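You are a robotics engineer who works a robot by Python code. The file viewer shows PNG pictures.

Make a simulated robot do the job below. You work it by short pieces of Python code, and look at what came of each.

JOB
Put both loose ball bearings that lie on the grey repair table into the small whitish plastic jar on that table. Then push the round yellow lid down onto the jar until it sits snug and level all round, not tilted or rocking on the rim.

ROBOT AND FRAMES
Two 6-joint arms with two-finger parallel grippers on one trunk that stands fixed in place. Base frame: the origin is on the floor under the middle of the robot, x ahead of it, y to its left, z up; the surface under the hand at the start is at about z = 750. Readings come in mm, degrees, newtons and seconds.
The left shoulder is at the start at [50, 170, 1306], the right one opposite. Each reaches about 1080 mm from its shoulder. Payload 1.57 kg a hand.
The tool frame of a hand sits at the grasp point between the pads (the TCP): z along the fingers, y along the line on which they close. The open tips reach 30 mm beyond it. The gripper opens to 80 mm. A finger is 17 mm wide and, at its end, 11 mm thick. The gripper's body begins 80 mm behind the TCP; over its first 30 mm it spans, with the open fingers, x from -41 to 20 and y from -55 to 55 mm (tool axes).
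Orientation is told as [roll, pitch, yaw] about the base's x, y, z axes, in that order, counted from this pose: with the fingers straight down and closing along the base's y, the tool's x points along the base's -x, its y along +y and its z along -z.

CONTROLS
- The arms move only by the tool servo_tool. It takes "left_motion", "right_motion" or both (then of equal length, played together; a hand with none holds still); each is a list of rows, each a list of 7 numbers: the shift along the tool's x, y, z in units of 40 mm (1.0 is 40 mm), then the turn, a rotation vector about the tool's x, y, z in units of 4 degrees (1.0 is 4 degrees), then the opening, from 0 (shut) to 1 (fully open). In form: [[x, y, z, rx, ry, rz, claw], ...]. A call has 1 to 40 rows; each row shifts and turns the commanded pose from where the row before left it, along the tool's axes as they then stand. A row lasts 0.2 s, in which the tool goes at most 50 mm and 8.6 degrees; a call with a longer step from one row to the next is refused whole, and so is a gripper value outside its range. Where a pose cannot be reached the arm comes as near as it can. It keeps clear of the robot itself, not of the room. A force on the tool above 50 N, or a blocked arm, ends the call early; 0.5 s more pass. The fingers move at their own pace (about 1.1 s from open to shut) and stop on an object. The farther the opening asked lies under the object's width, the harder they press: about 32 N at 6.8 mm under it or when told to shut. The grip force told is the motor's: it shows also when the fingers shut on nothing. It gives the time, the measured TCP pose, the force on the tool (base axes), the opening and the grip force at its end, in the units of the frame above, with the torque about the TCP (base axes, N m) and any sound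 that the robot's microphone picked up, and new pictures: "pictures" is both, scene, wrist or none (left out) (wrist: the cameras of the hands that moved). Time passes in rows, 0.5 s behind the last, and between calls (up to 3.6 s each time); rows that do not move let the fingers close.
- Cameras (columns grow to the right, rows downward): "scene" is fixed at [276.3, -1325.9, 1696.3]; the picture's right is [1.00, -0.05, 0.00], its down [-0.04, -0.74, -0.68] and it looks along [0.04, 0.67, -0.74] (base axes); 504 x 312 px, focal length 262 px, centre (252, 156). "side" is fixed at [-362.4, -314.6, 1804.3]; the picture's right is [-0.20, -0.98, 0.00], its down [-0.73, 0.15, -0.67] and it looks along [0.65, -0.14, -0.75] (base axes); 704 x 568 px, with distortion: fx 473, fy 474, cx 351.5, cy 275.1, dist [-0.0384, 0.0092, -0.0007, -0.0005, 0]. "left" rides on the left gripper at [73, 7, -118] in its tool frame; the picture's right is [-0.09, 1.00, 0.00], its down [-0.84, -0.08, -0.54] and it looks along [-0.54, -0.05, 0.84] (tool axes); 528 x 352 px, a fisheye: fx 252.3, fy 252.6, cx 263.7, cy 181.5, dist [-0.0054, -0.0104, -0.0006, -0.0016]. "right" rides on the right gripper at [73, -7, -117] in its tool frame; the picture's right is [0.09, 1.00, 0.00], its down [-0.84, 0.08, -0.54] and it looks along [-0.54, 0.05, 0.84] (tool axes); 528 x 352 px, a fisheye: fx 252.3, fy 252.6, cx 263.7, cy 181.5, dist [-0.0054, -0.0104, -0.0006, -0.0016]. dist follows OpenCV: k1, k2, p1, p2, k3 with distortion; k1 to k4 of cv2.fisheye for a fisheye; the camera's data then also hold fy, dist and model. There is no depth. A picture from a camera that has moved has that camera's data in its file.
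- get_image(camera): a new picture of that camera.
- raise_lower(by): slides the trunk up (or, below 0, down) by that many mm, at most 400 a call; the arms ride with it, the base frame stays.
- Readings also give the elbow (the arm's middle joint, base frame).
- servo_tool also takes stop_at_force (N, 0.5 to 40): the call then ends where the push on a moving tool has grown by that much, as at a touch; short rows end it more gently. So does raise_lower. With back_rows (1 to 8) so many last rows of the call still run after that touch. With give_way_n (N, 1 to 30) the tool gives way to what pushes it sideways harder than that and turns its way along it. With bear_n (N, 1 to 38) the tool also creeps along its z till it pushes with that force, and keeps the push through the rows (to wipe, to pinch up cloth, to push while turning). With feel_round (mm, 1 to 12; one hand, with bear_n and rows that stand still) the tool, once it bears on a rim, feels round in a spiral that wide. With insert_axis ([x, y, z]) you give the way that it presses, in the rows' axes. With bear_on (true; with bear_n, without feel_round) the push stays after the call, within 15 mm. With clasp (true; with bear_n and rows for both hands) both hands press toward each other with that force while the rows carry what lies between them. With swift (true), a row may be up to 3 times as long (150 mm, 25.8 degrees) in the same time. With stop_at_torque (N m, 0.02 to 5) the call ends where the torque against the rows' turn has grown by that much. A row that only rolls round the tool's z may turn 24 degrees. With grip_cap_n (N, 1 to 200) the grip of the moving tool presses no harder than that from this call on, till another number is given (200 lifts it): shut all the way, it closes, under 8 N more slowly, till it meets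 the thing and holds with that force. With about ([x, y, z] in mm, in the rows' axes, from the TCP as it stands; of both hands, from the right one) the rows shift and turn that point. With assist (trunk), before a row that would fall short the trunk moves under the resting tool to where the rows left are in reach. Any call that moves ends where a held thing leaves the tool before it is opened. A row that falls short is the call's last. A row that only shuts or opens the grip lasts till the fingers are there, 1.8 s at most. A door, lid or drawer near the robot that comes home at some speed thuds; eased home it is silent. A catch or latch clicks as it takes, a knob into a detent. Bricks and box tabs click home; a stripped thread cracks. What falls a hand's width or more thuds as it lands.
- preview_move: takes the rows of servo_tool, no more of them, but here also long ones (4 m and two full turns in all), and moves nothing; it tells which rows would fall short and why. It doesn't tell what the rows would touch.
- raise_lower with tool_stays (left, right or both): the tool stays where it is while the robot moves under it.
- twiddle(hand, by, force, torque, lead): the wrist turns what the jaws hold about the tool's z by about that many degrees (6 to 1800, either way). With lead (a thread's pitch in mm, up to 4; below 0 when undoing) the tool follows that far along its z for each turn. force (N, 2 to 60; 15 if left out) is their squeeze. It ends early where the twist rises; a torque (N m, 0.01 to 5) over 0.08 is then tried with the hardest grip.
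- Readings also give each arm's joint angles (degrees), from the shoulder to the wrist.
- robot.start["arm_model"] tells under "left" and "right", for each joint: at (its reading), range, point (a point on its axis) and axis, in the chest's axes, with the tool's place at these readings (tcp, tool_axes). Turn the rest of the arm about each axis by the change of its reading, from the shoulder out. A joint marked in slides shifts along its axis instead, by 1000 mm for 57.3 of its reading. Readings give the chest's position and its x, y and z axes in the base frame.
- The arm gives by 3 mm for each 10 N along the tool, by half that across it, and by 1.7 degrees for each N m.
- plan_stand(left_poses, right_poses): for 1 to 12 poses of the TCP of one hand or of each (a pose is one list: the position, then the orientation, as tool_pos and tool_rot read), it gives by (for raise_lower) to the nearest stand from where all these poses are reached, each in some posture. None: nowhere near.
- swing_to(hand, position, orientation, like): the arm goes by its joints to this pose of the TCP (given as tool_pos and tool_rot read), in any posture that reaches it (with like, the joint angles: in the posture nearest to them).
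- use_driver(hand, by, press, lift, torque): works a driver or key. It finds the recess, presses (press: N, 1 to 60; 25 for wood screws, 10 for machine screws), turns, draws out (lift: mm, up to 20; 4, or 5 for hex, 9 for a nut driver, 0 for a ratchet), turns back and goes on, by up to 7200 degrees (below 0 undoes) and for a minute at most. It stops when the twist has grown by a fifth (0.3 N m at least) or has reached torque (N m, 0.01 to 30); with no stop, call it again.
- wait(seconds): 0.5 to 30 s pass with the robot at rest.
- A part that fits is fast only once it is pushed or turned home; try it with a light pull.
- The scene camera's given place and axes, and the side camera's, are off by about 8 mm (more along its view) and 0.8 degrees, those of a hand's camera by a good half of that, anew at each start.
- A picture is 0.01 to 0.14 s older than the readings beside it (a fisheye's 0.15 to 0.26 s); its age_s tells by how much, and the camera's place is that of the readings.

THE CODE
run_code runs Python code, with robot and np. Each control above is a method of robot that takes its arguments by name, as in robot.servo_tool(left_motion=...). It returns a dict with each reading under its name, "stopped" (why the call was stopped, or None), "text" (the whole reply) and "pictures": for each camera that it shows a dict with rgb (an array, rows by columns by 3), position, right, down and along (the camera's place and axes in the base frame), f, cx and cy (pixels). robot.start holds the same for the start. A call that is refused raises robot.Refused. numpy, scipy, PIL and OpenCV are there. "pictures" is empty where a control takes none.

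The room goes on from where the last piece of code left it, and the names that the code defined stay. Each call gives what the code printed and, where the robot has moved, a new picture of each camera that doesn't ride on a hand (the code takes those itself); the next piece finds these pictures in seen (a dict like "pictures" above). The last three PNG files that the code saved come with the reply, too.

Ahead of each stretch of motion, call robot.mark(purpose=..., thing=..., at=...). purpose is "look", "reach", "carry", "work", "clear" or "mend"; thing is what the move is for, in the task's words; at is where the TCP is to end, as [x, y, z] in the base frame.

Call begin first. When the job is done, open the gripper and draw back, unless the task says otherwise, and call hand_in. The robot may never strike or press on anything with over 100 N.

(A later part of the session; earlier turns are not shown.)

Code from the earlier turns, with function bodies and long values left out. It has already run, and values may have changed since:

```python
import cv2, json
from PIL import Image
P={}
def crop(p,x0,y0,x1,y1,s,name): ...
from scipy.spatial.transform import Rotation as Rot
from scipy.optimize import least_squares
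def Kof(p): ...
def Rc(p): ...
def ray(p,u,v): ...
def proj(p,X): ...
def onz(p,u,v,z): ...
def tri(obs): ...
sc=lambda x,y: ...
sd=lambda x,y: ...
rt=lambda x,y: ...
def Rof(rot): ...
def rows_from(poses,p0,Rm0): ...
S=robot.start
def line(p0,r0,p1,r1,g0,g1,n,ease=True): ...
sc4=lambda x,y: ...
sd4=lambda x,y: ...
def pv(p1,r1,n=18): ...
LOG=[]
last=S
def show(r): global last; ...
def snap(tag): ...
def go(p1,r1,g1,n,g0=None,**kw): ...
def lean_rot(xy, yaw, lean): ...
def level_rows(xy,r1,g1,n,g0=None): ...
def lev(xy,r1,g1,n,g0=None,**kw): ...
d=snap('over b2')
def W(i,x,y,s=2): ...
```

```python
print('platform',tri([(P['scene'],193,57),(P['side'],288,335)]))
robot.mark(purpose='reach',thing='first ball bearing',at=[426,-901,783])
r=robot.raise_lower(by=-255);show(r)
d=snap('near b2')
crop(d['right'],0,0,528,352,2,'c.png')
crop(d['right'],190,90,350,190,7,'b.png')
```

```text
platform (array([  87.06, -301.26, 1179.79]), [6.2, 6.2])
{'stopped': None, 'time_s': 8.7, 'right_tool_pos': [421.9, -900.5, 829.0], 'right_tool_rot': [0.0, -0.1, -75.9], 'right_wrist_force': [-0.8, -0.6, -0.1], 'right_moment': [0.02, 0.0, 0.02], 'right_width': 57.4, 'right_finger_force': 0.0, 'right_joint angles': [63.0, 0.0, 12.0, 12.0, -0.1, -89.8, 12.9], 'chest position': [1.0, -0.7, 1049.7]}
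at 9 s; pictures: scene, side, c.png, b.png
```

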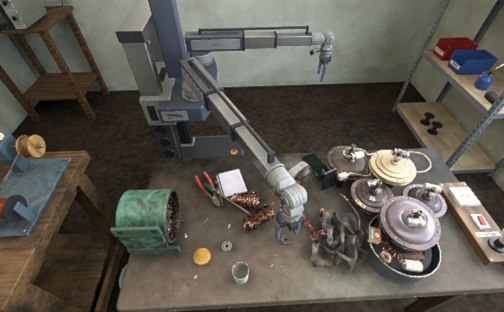

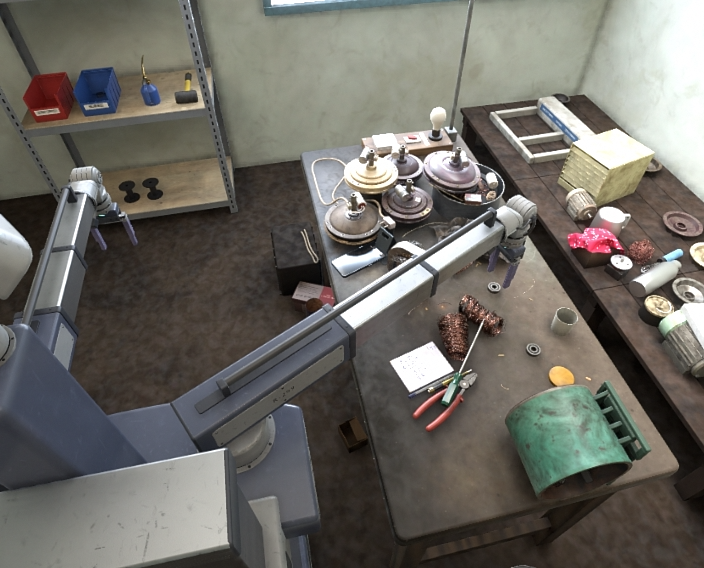

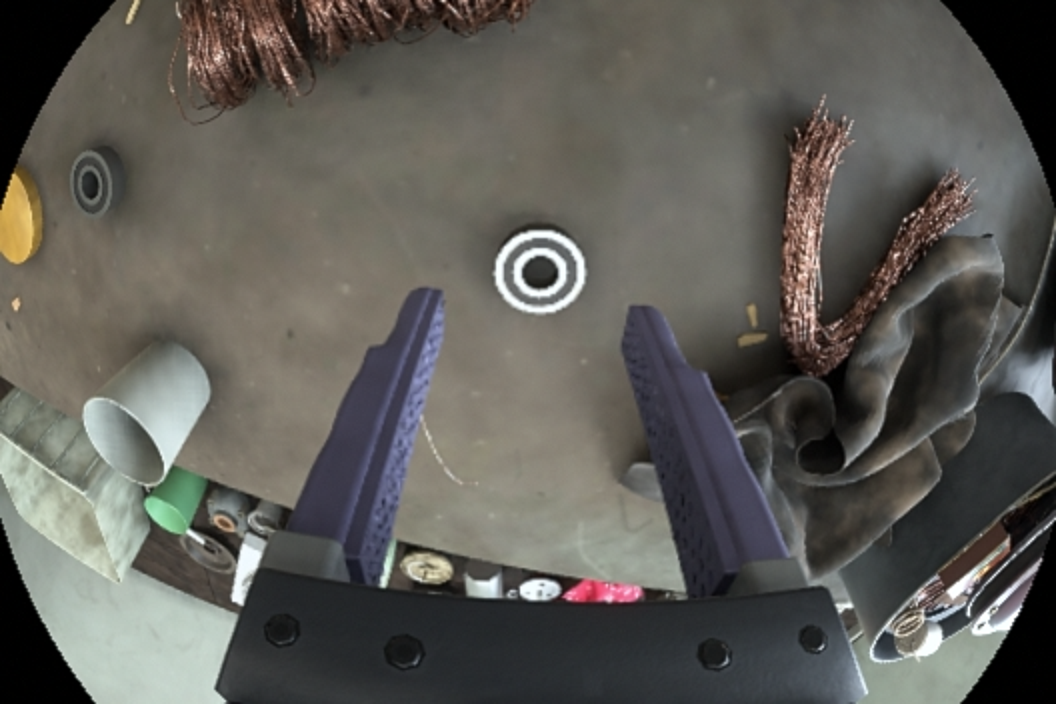

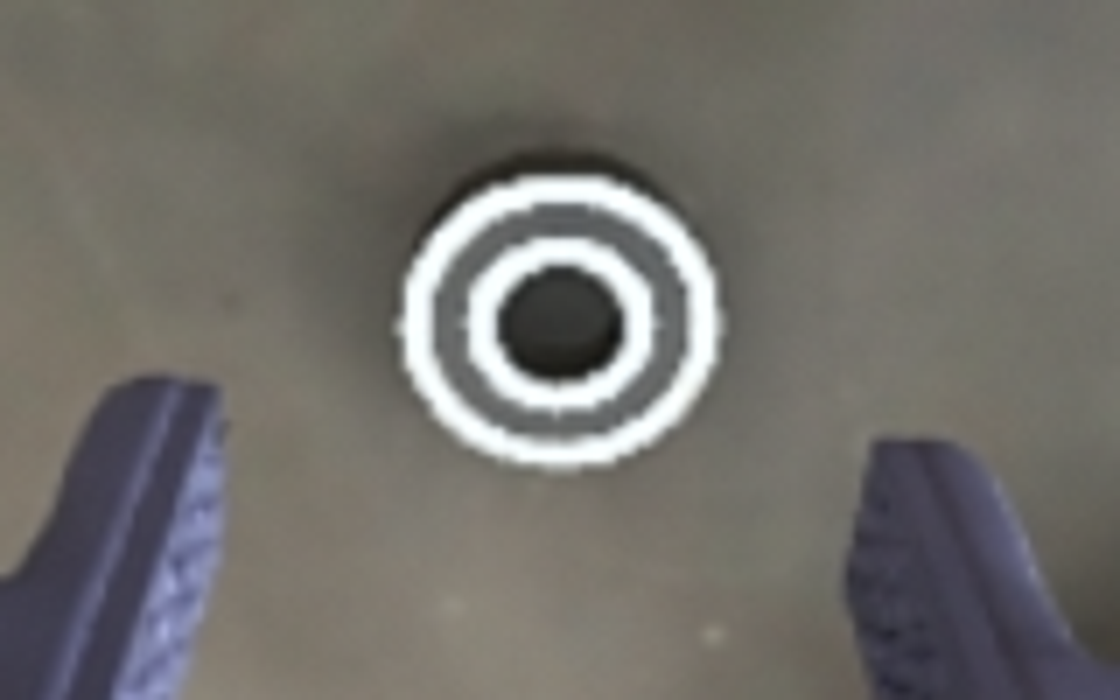

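```python
d=LOG[3];Rm=Rof(d['rot'])
for x in [8.5,-8.5]:
    for y in [-28.7,28.7]:
        print(x,y,(proj(d['right'],d['pos']+Rm@[x,y,30])[0]+.5-[190,90])*7)
for L in LOG:
    Rm=Rof(L['rot']);print(Rm.T@(L['right']['position']-L['pos']),(Rm.T@Rc(L['right'])).T.round(4).tolist())
b2o=(LOG[3]['right'],190+561/7-.5,90+320/7-.5)
print('b2',tri([W(0,145,193),W(1,178,229),W(2,532,160),b2o]),onz(*b2o,762))
print('b1',tri([W(1,139,37),W(2,293,112),W(3,90,183)]))
print('jar',tri([W(1,55,118),W(2,300,249),W(3,124,441)]))
print('chip',tri([W(2,195,191),W(3,16,304)]),tri([W(2,326,23),W(3,133,9),W(1,206,15)]),tri([W(2,642,198),W(3,752,339)]))
print('dia',np.linalg.norm(onz(LOG[3]['right'],190+403/7-.5,90+322/7-.5,762)-onz(LOG[3]['right'],190+719/7-.5,90+322/7-.5,762)))
```

```text
8.5 -28.7 [236.54 323.78]
8.5 28.7 [858.56 378.44]
-8.5 -28.7 [233.33 488.07]
-8.5 28.7 [826.86 537.38]
[  74.59   -7.94 -117.49] [[0.0936, 0.9956, -0.0029], [-0.8366, 0.077, -0.5425], [-0.5399, 0.0533, 0.84]]
[  73.55   -6.56 -117.87] [[0.0913, 0.9958, -0.0014], [-0.8373, 0.076, -0.5416], [-0.5392, 0.0507, 0.8407]]
[  73.42   -4.93 -118.82] [[0.0924, 0.9957, 0.0], [-0.8366, 0.0775, -0.5424], [-0.5401, 0.0501, 0.8402]]
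[  71.4    -8.41 -118.12] [[0.0925, 0.9956, 0.0019], [-0.8372, 0.079, -0.5411], [-0.539, 0.0485, 0.8409]]
b2 (array([ 426.38, -902.42,  760.66]), [0.9, 0.5, 0.9, 1.6]) [ 425.65 -903.45  762.  ]
b1 (array([ 203.58, -915.44,  764.38]), [1.4, 0.3, 1.7])
jar (array([  253.7 , -1023.69,   810.88]), [0.5, 0.2, 0.5])
chip (array([  100.08, -1016.22,   759.24]), [0.2, 0.2]) (array([ 209.08, -829.79,  753.79]), [1.0, 2.2, 1.3]) (array([ 531.23, -900.74,  756.04]), [1.0, 1.0])
dia 35.71861338150399
at 9 s; pictures: none, as the robot has not moved
```

```python
def rect(p,c,half,res=0.25):
    n=int(2*half/res);g=(np.arange(n)+.5)*res-half
    X,Y=np.meshgrid(c[0]+g,c[1]-g);uv=proj(p,np.c_[X.ravel(),Y.ravel(),np.full(X.size,c[2])]).astype(np.float32)
    return cv2.remap(np.asarray(p['rgb']).astype(np.uint8),uv[:,0].reshape(n,n),uv[:,1].reshape(n,n),cv2.INTER_CUBIC)
F={'b2':[426,-901.5,762],'b1':[203,-915.5,762],'jar':[253.5,-1023.7,811],'lid':[112.5,-948.3,762],'c1':[98,-1016,755],'c2':[209,-830,754],'c3':[363.3,-990.3,753],'c4':[531,-901,754]}
views=[P['scene'],P['side']]+[L['right'] for L in LOG]
M=np.vstack([np.hstack([np.pad(rect(p,c,40,0.4),((1,1),(1,1),(0,0))) for c in F.values()]) for p in views])
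Image.fromarray(M).save('a.png')
crop(LOG[3]['side'],470,220,550,300,10,'b.png')
crop(LOG[3]['scene'],260,195,320,255,12,'c.png')
```

```text
at 9 s; pictures: a.png, b.png, c.png
```

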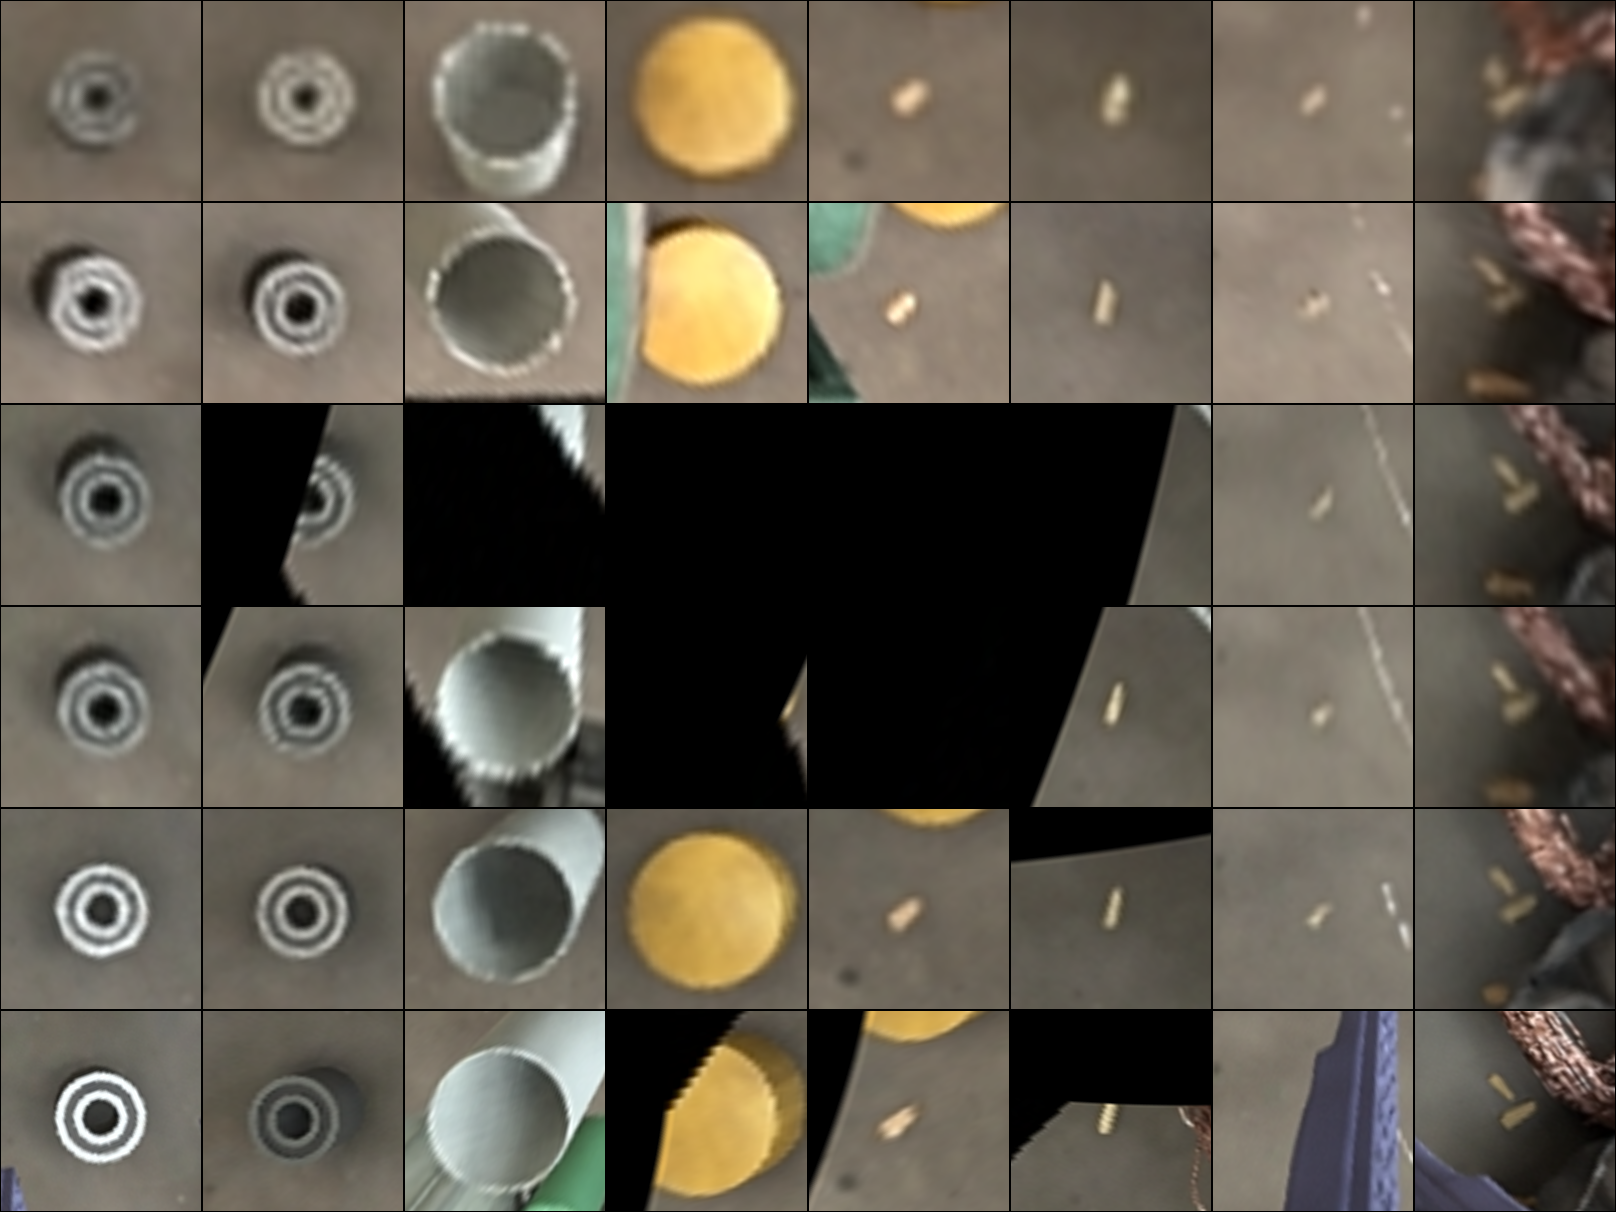

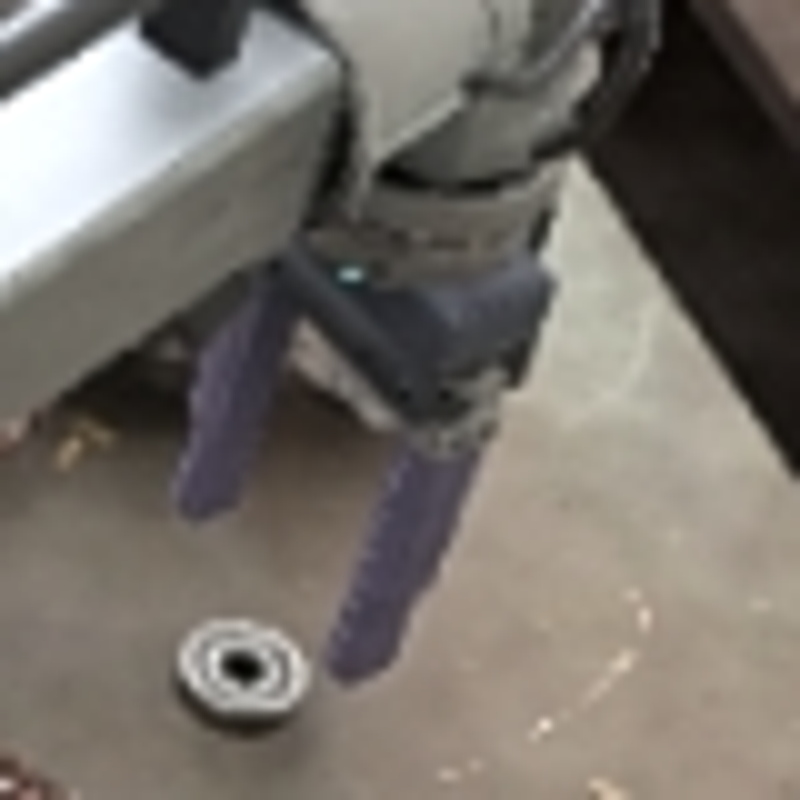

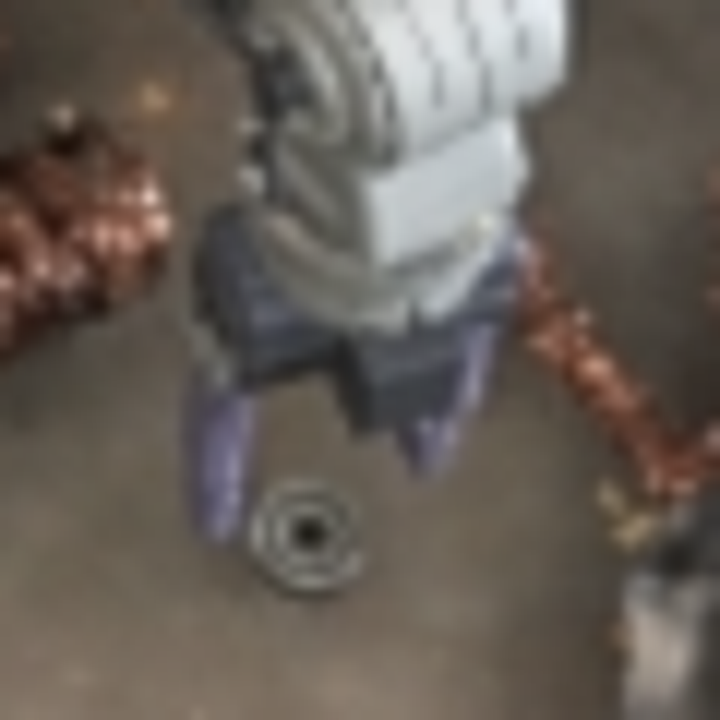

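```python
mos=[{'b2':(97,97),'b1':(306,97),'jar':(504,96),'lid':(714,95),'c1':(910,97),'c2':(1116,99),'c3':(1314,101),'c4':(1507,100)},
{'b2':(95,303),'b1':(300,308),'jar':(502,301),'lid':(701,305),'c1':(902,308),'c2':(1105,303),'c3':(1313,303),'c4':(1508,297)},
{'b2':(106,501),'c3':(1323,503),'c4':(1520,498)},
{'b2':(104,708),'b1':(305,710),'jar':(508,706),'c2':(1115,704),'c3':(1321,714),'c4':(1519,708)},
{'b2':(102,910),'b1':(302,911),'jar':(504,911),'lid':(707,911),'c1':(905,914),'c2':(1114,907),'c3':(1319,914),'c4':(1518,908)},
{'b2':(100,1116),'b1':(294,1119),'jar':(499,1119),'lid':(699,1118),'c1':(898,1123),'c4':(1519,1114)}]
names=list(F);OBS=[]
vid=['scene','side',0,1,2,3]
for i,m in enumerate(mos):
    for n,(x,y) in m.items():
        j=names.index(n);c=F[n]
        X=[c[0]+(x-1-202*j)*.4-40,c[1]-((y-1-202*i)*.4-40),c[2]]
        OBS.append((vid[i],n,proj(views[i],X)[0]))
TIP=[('side',3,[0,32.7,29],(470+20.7-.5,220+50.3-.5),1.0),('side',3,[0,-32.7,29],(470+35.8-.5,220+66.7-.5),1.0),
('scene',3,[0,-32.7,29],(260+217/12-.5,195+528/12-.5),1.0),('scene',3,[0,32.7,29],(260+425/12-.5,195+462/12-.5),1.0),
(3,3,[0,-29.5,29.5],(190+223/7-.5,90+452/7-.5),1.5),(3,3,[0,29.5,29.5],(190+856/7-.5,90+510/7-.5),1.5)]
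T0=np.array([73.2,-7,-117.5]);RC0=Rot.from_matrix(np.array([[0.0924,0.9957,-0.0006],[-0.8369,0.0774,-0.5419],[-0.5396,0.0506,0.8404]]).T).as_matrix()
def logpose(i):
    L=LOG[i];Ra=Rof(L['rot']);Rb=Rc(L['right'])@RC0.T
    Rm=Rot.from_matrix([Ra,Rb]).mean().as_matrix()
    return (L['pos']+L['right']['position']-Rb@T0)/2,Rm
def mk(p,pos,Rm):
    q=dict(p);q['position']=pos;q['right'],q['down'],q['along']=Rm.T;return q
def rv(a): return Rot.from_rotvec(a,degrees=True).as_matrix()
def bundle(verbose=True):
    global XB,PT,CAM,POSE,MT,MR
    nl=len(LOG);names=list(F);lp=[logpose(i) for i in range(nl)]
    def unpack(x):
        cams={};poses={}
        for k,c in enumerate(['scene','side']): cams[c]=mk(P[c],P[c]['position']+x[6*k:6*k+3],rv(x[6*k+3:6*k+6])@Rc(P[c]))
        mt=T0+x[12:15];mr=rv(x[15:18])@RC0
        for i in range(nl):
            e=x[18+6*i:24+6*i];p=lp[i][0]+e[:3];Rm=rv(e[3:])@lp[i][1];poses[i]=(p,Rm)
            cams[i]=mk(LOG[i]['right'],p+Rm@mt,Rm@mr)
        pts={n:np.array(F[n])+x[18+6*nl+3*j:21+6*nl+3*j] for j,n in enumerate(names)}
        return cams,poses,pts,mt,mr
    sig=np.r_[[8]*3,[.8]*3,[8]*3,[.8]*3,[4]*3,[.45]*3,np.tile([.55]*3+[.05]*3,nl),[100]*(3*len(names))]
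    def res(x):
        cams,poses,pts,_,_=unpack(x)
        r=[(proj(cams[v],pts[n])[0]-uv)/0.35 for v,n,uv in OBS]
        r+=[(proj(cams[v],poses[i][0]+poses[i][1]@t)[0]-uv)/s for v,i,t,uv,s in TIP]
        return np.r_[np.concatenate(r),x/sig]
    s=least_squares(res,np.zeros(len(sig)),loss='soft_l1',f_scale=2);XB=s.x
    CAM,POSE,PT,MT,MR=unpack(s.x);sd_=np.sqrt(np.diag(np.linalg.inv(s.jac.T@s.jac)))
    if verbose:
        print('rms',np.sqrt(np.mean(s.fun[:2*len(OBS)]**2)),'tips',s.fun[2*len(OBS):2*len(OBS)+2*len(TIP)])
        print('fixed',s.x[:12]);print('mount',s.x[12:18],sd_[12:18])
        for j,n in enumerate(names): print(n,PT[n],sd_[18+6*nl+3*j:21+6*nl+3*j])
        print('pose',POSE[nl-1][0])
bundle()
keep=TIP;TIP=TIP[:4];bundle();TIP=keep;bundle(False)
```

```text
rms 0.32667026894134304 tips [ 0.09  0.93 -0.6  -0.05 -0.17 -0.66 -0.88 -0.05  0.04  0.65 -0.46 -0.13]
fixed [-1.33 -0.98  7.29 -0.03 -0.07  0.26  4.11  2.9  -1.51  0.18 -0.16 -0.48]
mount [ 1.98 -1.9   1.86 -0.05  0.04  0.19] [1.05 0.79 1.65 0.11 0.15 0.18]
b2 [ 423.12 -899.34  764.34] [0.84 1.09 2.27]
b1 [ 201.89 -913.5   763.73] [0.88 0.87 2.07]
jar [  251.4  -1020.55   811.07] [1.01 1.09 1.98]
lid [ 111.43 -945.79  761.94] [1.17 0.98 2.12]
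c1 [   95.53 -1014.39   754.92] [1.29 1.13 2.17]
c2 [ 208.6  -827.36  754.33] [0.81 0.87 2.28]
c3 [ 362.87 -989.02  754.46] [0.96 1.2  2.26]
c4 [ 527.7  -898.51  756.37] [1.17 1.29 2.27]
pose [ 421.21 -901.6   829.43]
rms 0.32019908763402827 tips [ 0.52  0.8  -0.2  -0.15 -0.26 -0.58 -0.94  0.08]
fixed [-0.9  -0.83  6.47 -0.02 -0.13  0.38  3.64  2.38 -1.51  0.19 -0.14 -0.38]
mount [ 2.83 -1.33  2.82 -0.05  0.01  0.04] [1.38 1.43 2.37 0.13 0.15 0.23]
b2 [ 423.64 -898.49  763.38] [1.34 1.38 2.79]
b1 [ 202.38 -913.21  762.7 ] [1.15 0.99 2.68]
jar [  252.12 -1020.21   810.07] [1.47 1.24 2.61]
lid [ 111.97 -945.75  760.91] [1.38 1.1  2.73]
c1 [   96.2  -1014.43   753.89] [1.56 1.27 2.78]
c2 [ 208.91 -827.04  753.32] [0.98 0.96 2.82]
c3 [ 363.58 -988.41  753.44] [1.45 1.38 2.81]
c4 [ 528.22 -897.4   755.45] [1.61 1.68 2.79]
pose [ 421.19 -901.65  829.42]
at 9 s; pictures: none, as the robot has not moved
```

```python
robot.mark(purpose='reach',thing='first ball bearing',at=[422,-901,785])
r=robot.raise_lower(by=-44,stop_at_force=5);show(r)
if r['stopped'] is None:
    r=robot.servo_tool(right_motion=[[0,0,0,0,0,0,0.3]]);show(r)
d=snap('grip b2')
crop(d['right'],0,0,528,352,2,'c.png')
crop(d['right'],190,90,350,190,7,'b.png')
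crop(d['side'],460,235,540,315,10,'a.png')
```

```text
{'stopped': None, 'time_s': 12.2, 'right_tool_pos': [422.7, -899.3, 786.2], 'right_tool_rot': [-0.1, -0.1, -75.9], 'right_wrist_force': [0.0, 0.4, -0.1], 'right_moment': [-0.01, 0.0, 0.01], 'right_width': 57.4, 'right_finger_force': 0.0, 'right_joint angles': [63.0, 0.0, 12.0, 12.0, -0.1, -89.9, 12.9], 'chest position': [0.7, -1.4, 1008.3]}
{'stopped': None, 'time_s': 13.5, 'right_tool_pos': [421.8, -900.1, 785.0], 'right_tool_rot': [-0.1, 0.0, -75.9], 'right_wrist_force': [-0.4, -0.3, -0.6], 'right_moment': [0.02, 0.0, 0.0], 'right_width': 33.8, 'right_finger_force': 29.5, 'right_joint angles': [63.0, 0.0, 12.0, 12.0, -0.1, -89.9, 12.9], 'chest position': [0.7, -1.5, 1008.3]}
["right joints allow a turn about the tool's z of: [160.0, -180.0]"]
at 14 s; pictures: scene, side, c.png, b.png, a.png
```

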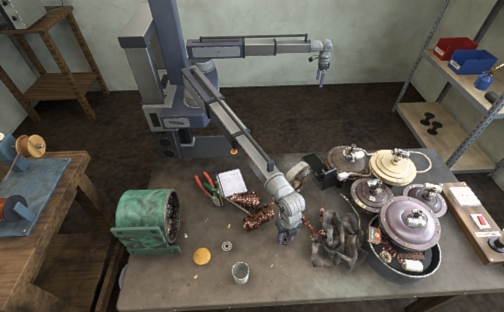

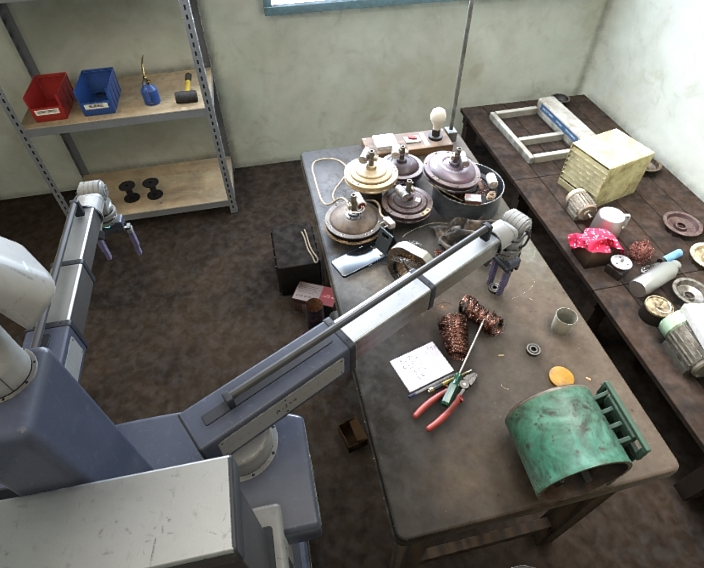

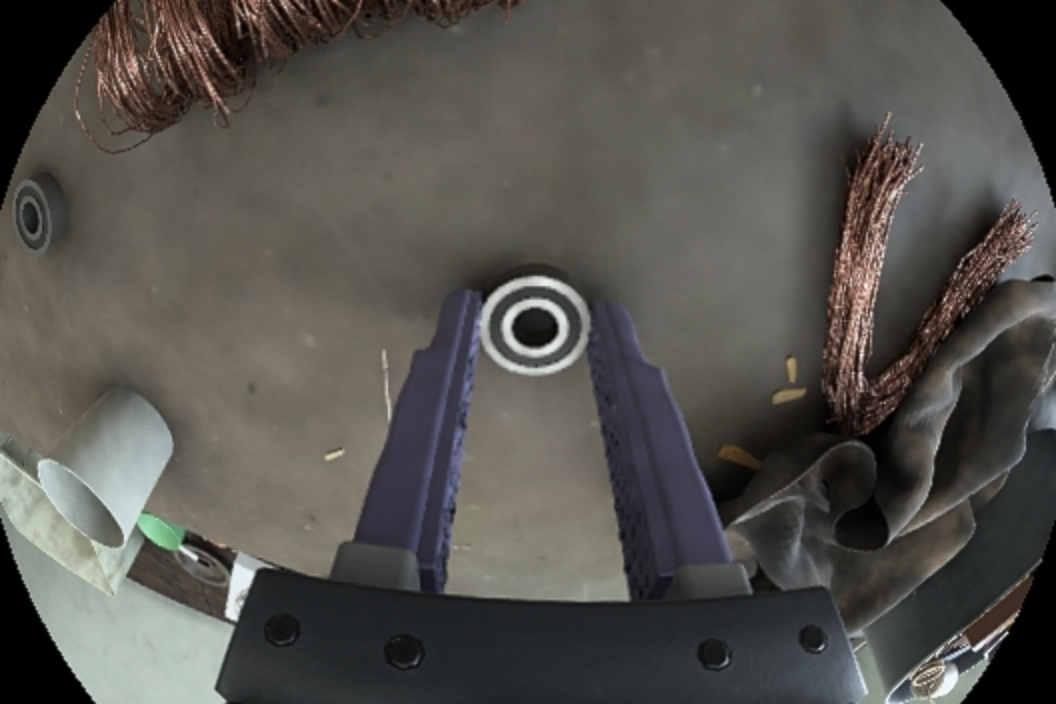

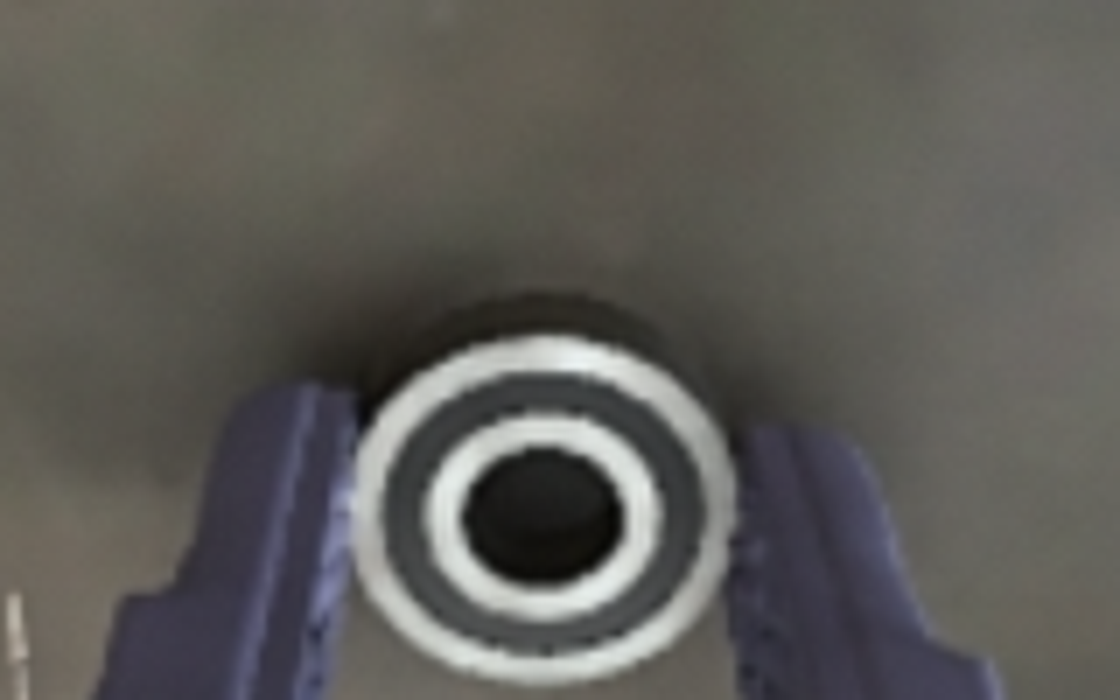

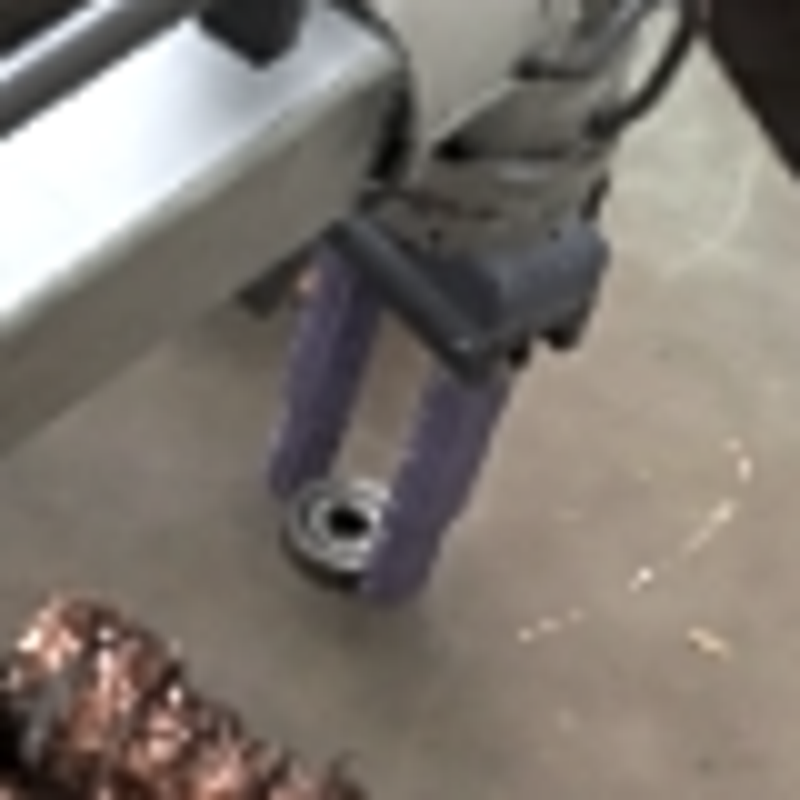

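```python
robot.mark(purpose='carry',thing='first ball bearing',at=[252,-1020,843])
r=robot.raise_lower(by=72);show(r)
r=lev([251.7,-1020.4],lean_rot(None,-76.6,4),0.3,9)
d=snap('b2 over jar')
crop(d['right'],0,0,528,352,2,'c.png')
crop(d['right'],190,80,350,210,7,'b.png')
crop(d['side'],525,265,605,345,10,'a.png')
```

```text
{'stopped': None, 'time_s': 14.9, 'right_tool_pos': [423.4, -899.2, 856.8], 'right_tool_rot': [-0.1, 0.0, -75.9], 'right_wrist_force': [1.7, 0.5, -0.6], 'right_moment': [0.02, -0.02, 0.01], 'right_width': 33.8, 'right_finger_force': 29.5, 'right_joint angles': [63.0, 0.0, 12.0, 12.0, -0.1, -89.9, 13.0], 'chest position': [0.7, -1.1, 1076.8]}
{'stopped': None, 'time_s': 17.3, 'right_tool_pos': [249.4, -1019.1, 859.3], 'right_tool_rot': [0.0, -3.9, -76.9], 'right_wrist_force': [0.1, -0.7, -0.9], 'right_moment': [-0.02, 0.01, 0.0], 'right_width': 33.8, 'right_finger_force': 29.2, 'right_joint angles': [76.8, 0.0, 13.1, 13.1, 0.0, -85.9, 0.1], 'chest position': [-0.6, -1.6, 1078.8]}
["right joints allow a turn about the tool's z of: [170.0, -170.0]"]
at 17 s; pictures: scene, side, c.png, b.png, a.png
```

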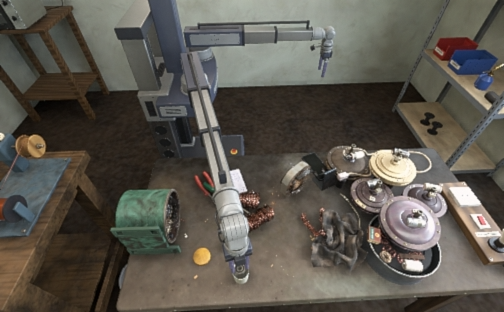

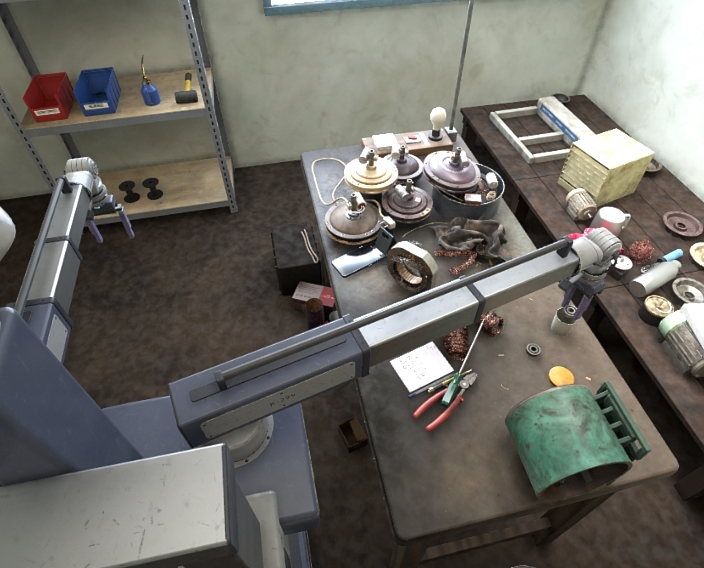

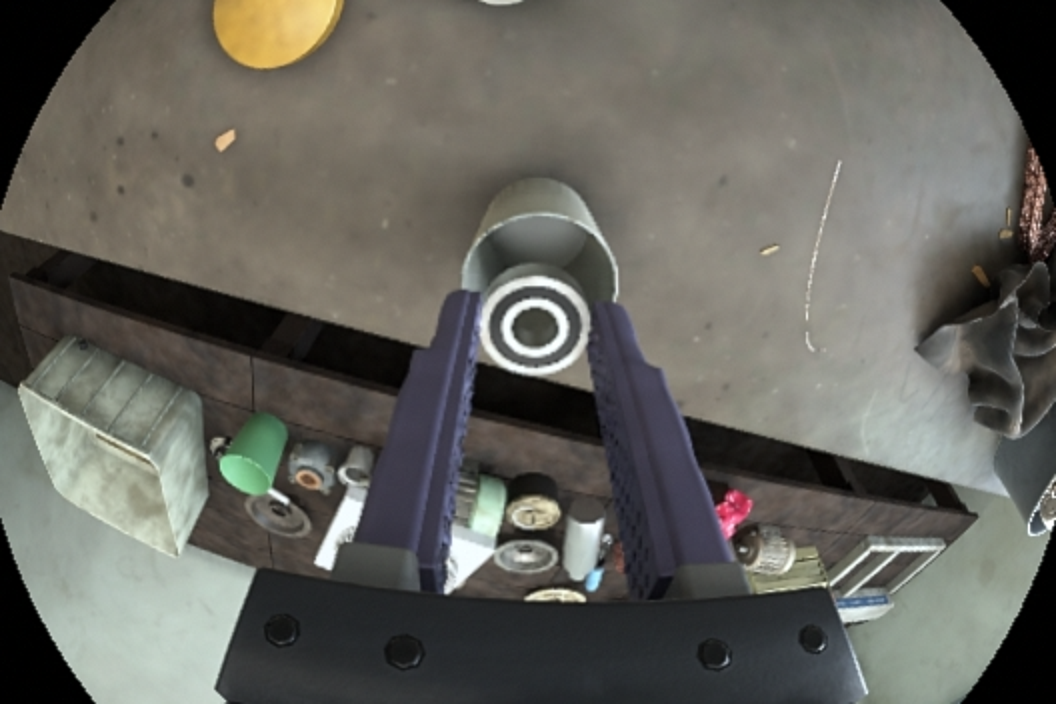

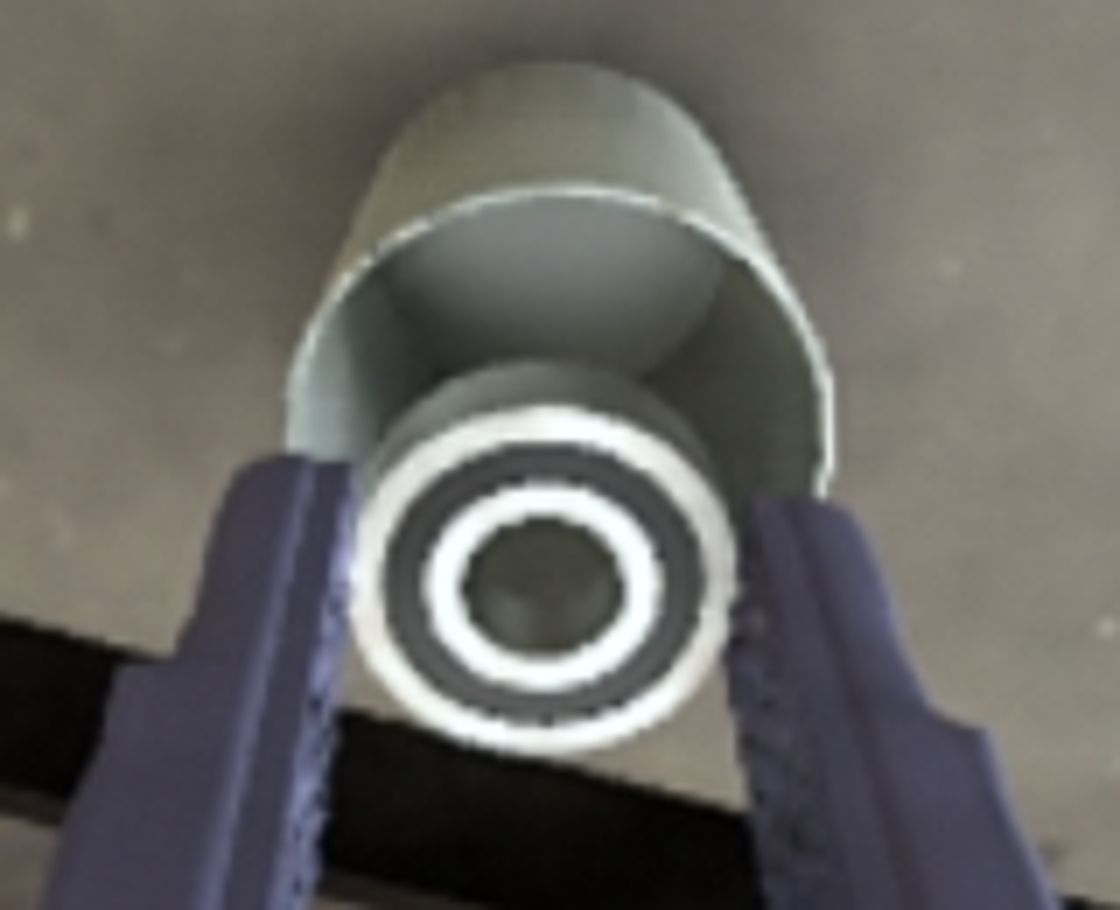

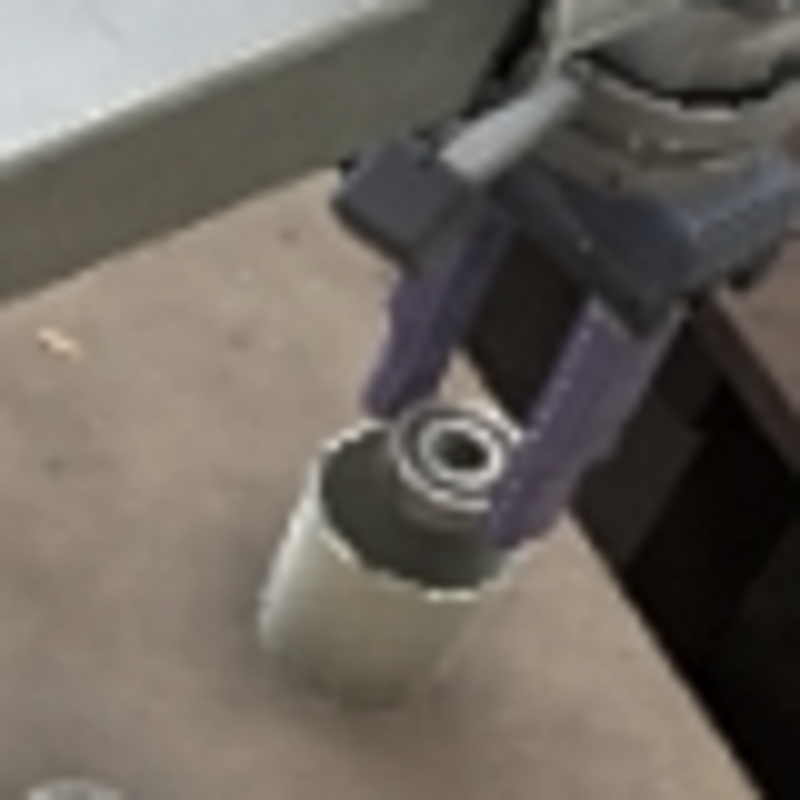

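```python
bundle(False)
def mosaic(ids,ns=None,name='a.png'):
    global MOS
    ns=ns or list(F);MOS=([CAM[i] for i in ids],ids,ns,{n:PT[n].copy() for n in ns})
    Image.fromarray(np.vstack([np.hstack([np.pad(rect(CAM[i],PT[n],40,0.4),((1,1),(1,1),(0,0))) for n in ns]) for i in ids])).save(name)
def addobs(pts):
    cams,ids,ns,pt=MOS
    for x,y in pts:
        j=int(x//202);i=int(y//202);c=pt[ns[j]]
        OBS.append((ids[i],ns[j],proj(cams[i],[c[0]+(x-1-202*j)*.4-40,c[1]-((y-1-202*i)*.4-40),c[2]])[0]))
def circ(pts):
    pts=np.array(pts)[:,:2];s=least_squares(lambda x:np.linalg.norm(pts-x[:2],axis=1)-x[2],[*pts.mean(0),25]);return s.x,np.abs(s.fun).max()
rim=[(290,430),(303,355),(345,283),(420,222),(560,190),(690,220),(775,290),(820,375),(829,440),(820,490)]
for z in [808,811,814]: print(z,circ([onz(CAM[5],190+x/7-.5,80+y/7-.5,z) for x,y in rim]))
print('bearing',onz(CAM[5],190+545/7-.5,80+587/7-.5,836.5),POSE[5][0])
mosaic([4,5])
```

```text
808 (array([  252.49, -1020.83,    27.94]), np.float64(0.2715062379975812))
811 (array([  251.93, -1019.33,    27.43]), np.float64(0.2664559287123325))
814 (array([  251.37, -1017.83,    26.91]), np.float64(0.26140561942631635))
bearing [  250.66 -1020.52   836.5 ] [  250.02 -1019.14   859.14]
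at 17 s; pictures: a.png
```

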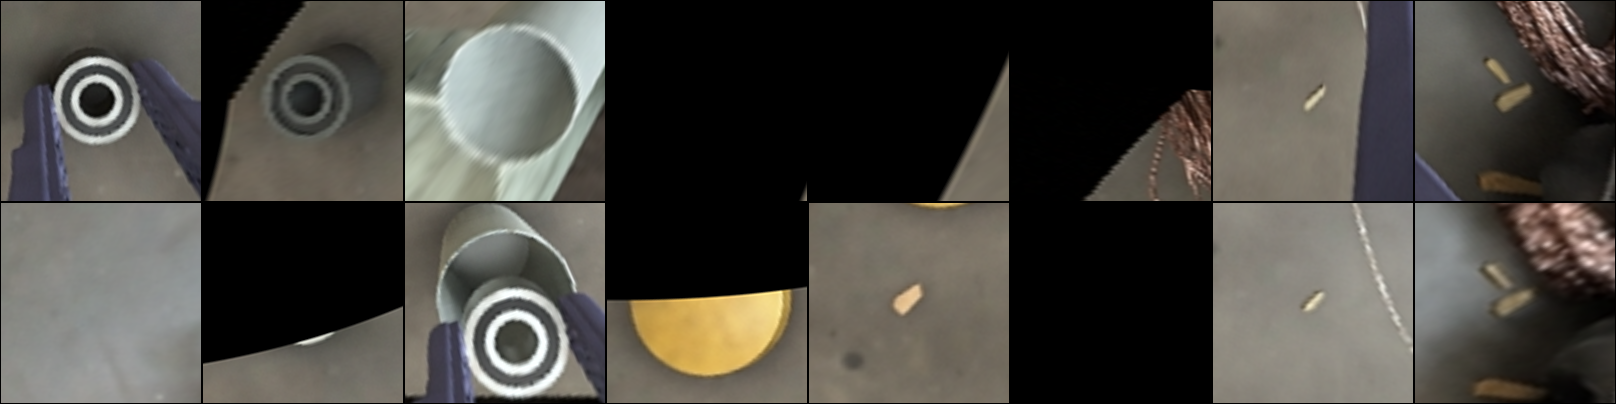

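```python
addobs([(306,97),(509,94),(1314,98),(1513,98),(707,299),(908,299),(1313,301),(1512,302)])
OBS.append((5,'jar',proj(CAM[5],[251.93,-1019.33,811])[0]))
bundle()
r=robot.raise_lower(by=-15,stop_at_force=3);show(r)
d=snap('b2 in mouth');crop(d['right'],190,80,350,210,7,'b.png')
if r['stopped'] is None:
    robot.mark(purpose='clear',thing='first ball bearing',at=[250,-1019,844])
    r=robot.servo_tool(right_motion=[[0,0,0,0,0,0,0.55]]);show(r)
    d=snap('b2 released');crop(d['right'],190,80,350,210,7,'c.png')
crop(d['side'],525,265,605,345,10,'a.png')
```

```text
rms 0.36186752643550407 tips [ 0.03  0.83 -0.64 -0.14 -0.25 -0.86 -0.96 -0.28  0.05  0.54 -0.17 -0.25]
fixed [-0.49 -0.27  6.68 -0.06  0.01  0.16  5.66  3.21 -2.6   0.2  -0.15 -0.54]
mount [ 1.37 -2.03  2.45 -0.08  0.09  0.22] [0.93 0.68 1.53 0.08 0.12 0.12]
b2 [ 423.18 -899.34  763.43] [0.77 0.97 2.03]
b1 [ 202.06 -913.13  762.98] [0.76 0.79 1.74]
jar [  251.74 -1020.12   810.29] [0.76 0.89 1.68]
lid [ 111.68 -945.16  761.4 ] [0.86 0.82 1.81]
c1 [   95.5  -1013.67   754.29] [0.95 0.95 1.88]
c2 [ 208.84 -827.08  753.76] [0.75 0.84 2.02]
c3 [ 362.98 -989.11  753.66] [0.75 0.93 1.77]
c4 [ 528.06 -898.78  754.91] [0.97 1.04 1.9 ]
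pose [  249.96 -1019.54   858.93]
{'stopped': None, 'time_s': 18.9, 'right_tool_pos': [249.7, -1018.8, 843.7], 'right_tool_rot': [0.0, -3.9, -76.9], 'right_wrist_force': [0.1, -0.2, -0.3], 'right_moment': [0.03, 0.0, 0.0], 'right_width': 33.8, 'right_finger_force': 29.5, 'right_joint angles': [76.7, 0.0, 13.1, 13.1, 0.0, -85.9, 0.1], 'chest position': [-0.1, -1.9, 1063.9]}
{'stopped': None, 'time_s': 19.9, 'right_tool_pos': [250.7, -1020.3, 843.2], 'right_tool_rot': [-0.1, -4.0, -76.9], 'right_wrist_force': [-0.2, -0.6, -0.2], 'right_moment': [0.01, 0.0, 0.02], 'right_width': 43.7, 'right_finger_force': 0.1, 'right_joint angles': [76.7, 0.0, 13.1, 13.1, 0.0, -86.0, 0.1], 'chest position': [0.0, -1.9, 1063.9]}
["right joints allow a turn about the tool's z of: [170.0, -170.0]"]
at 20 s; pictures: scene, side, b.png, c.png, a.png
```

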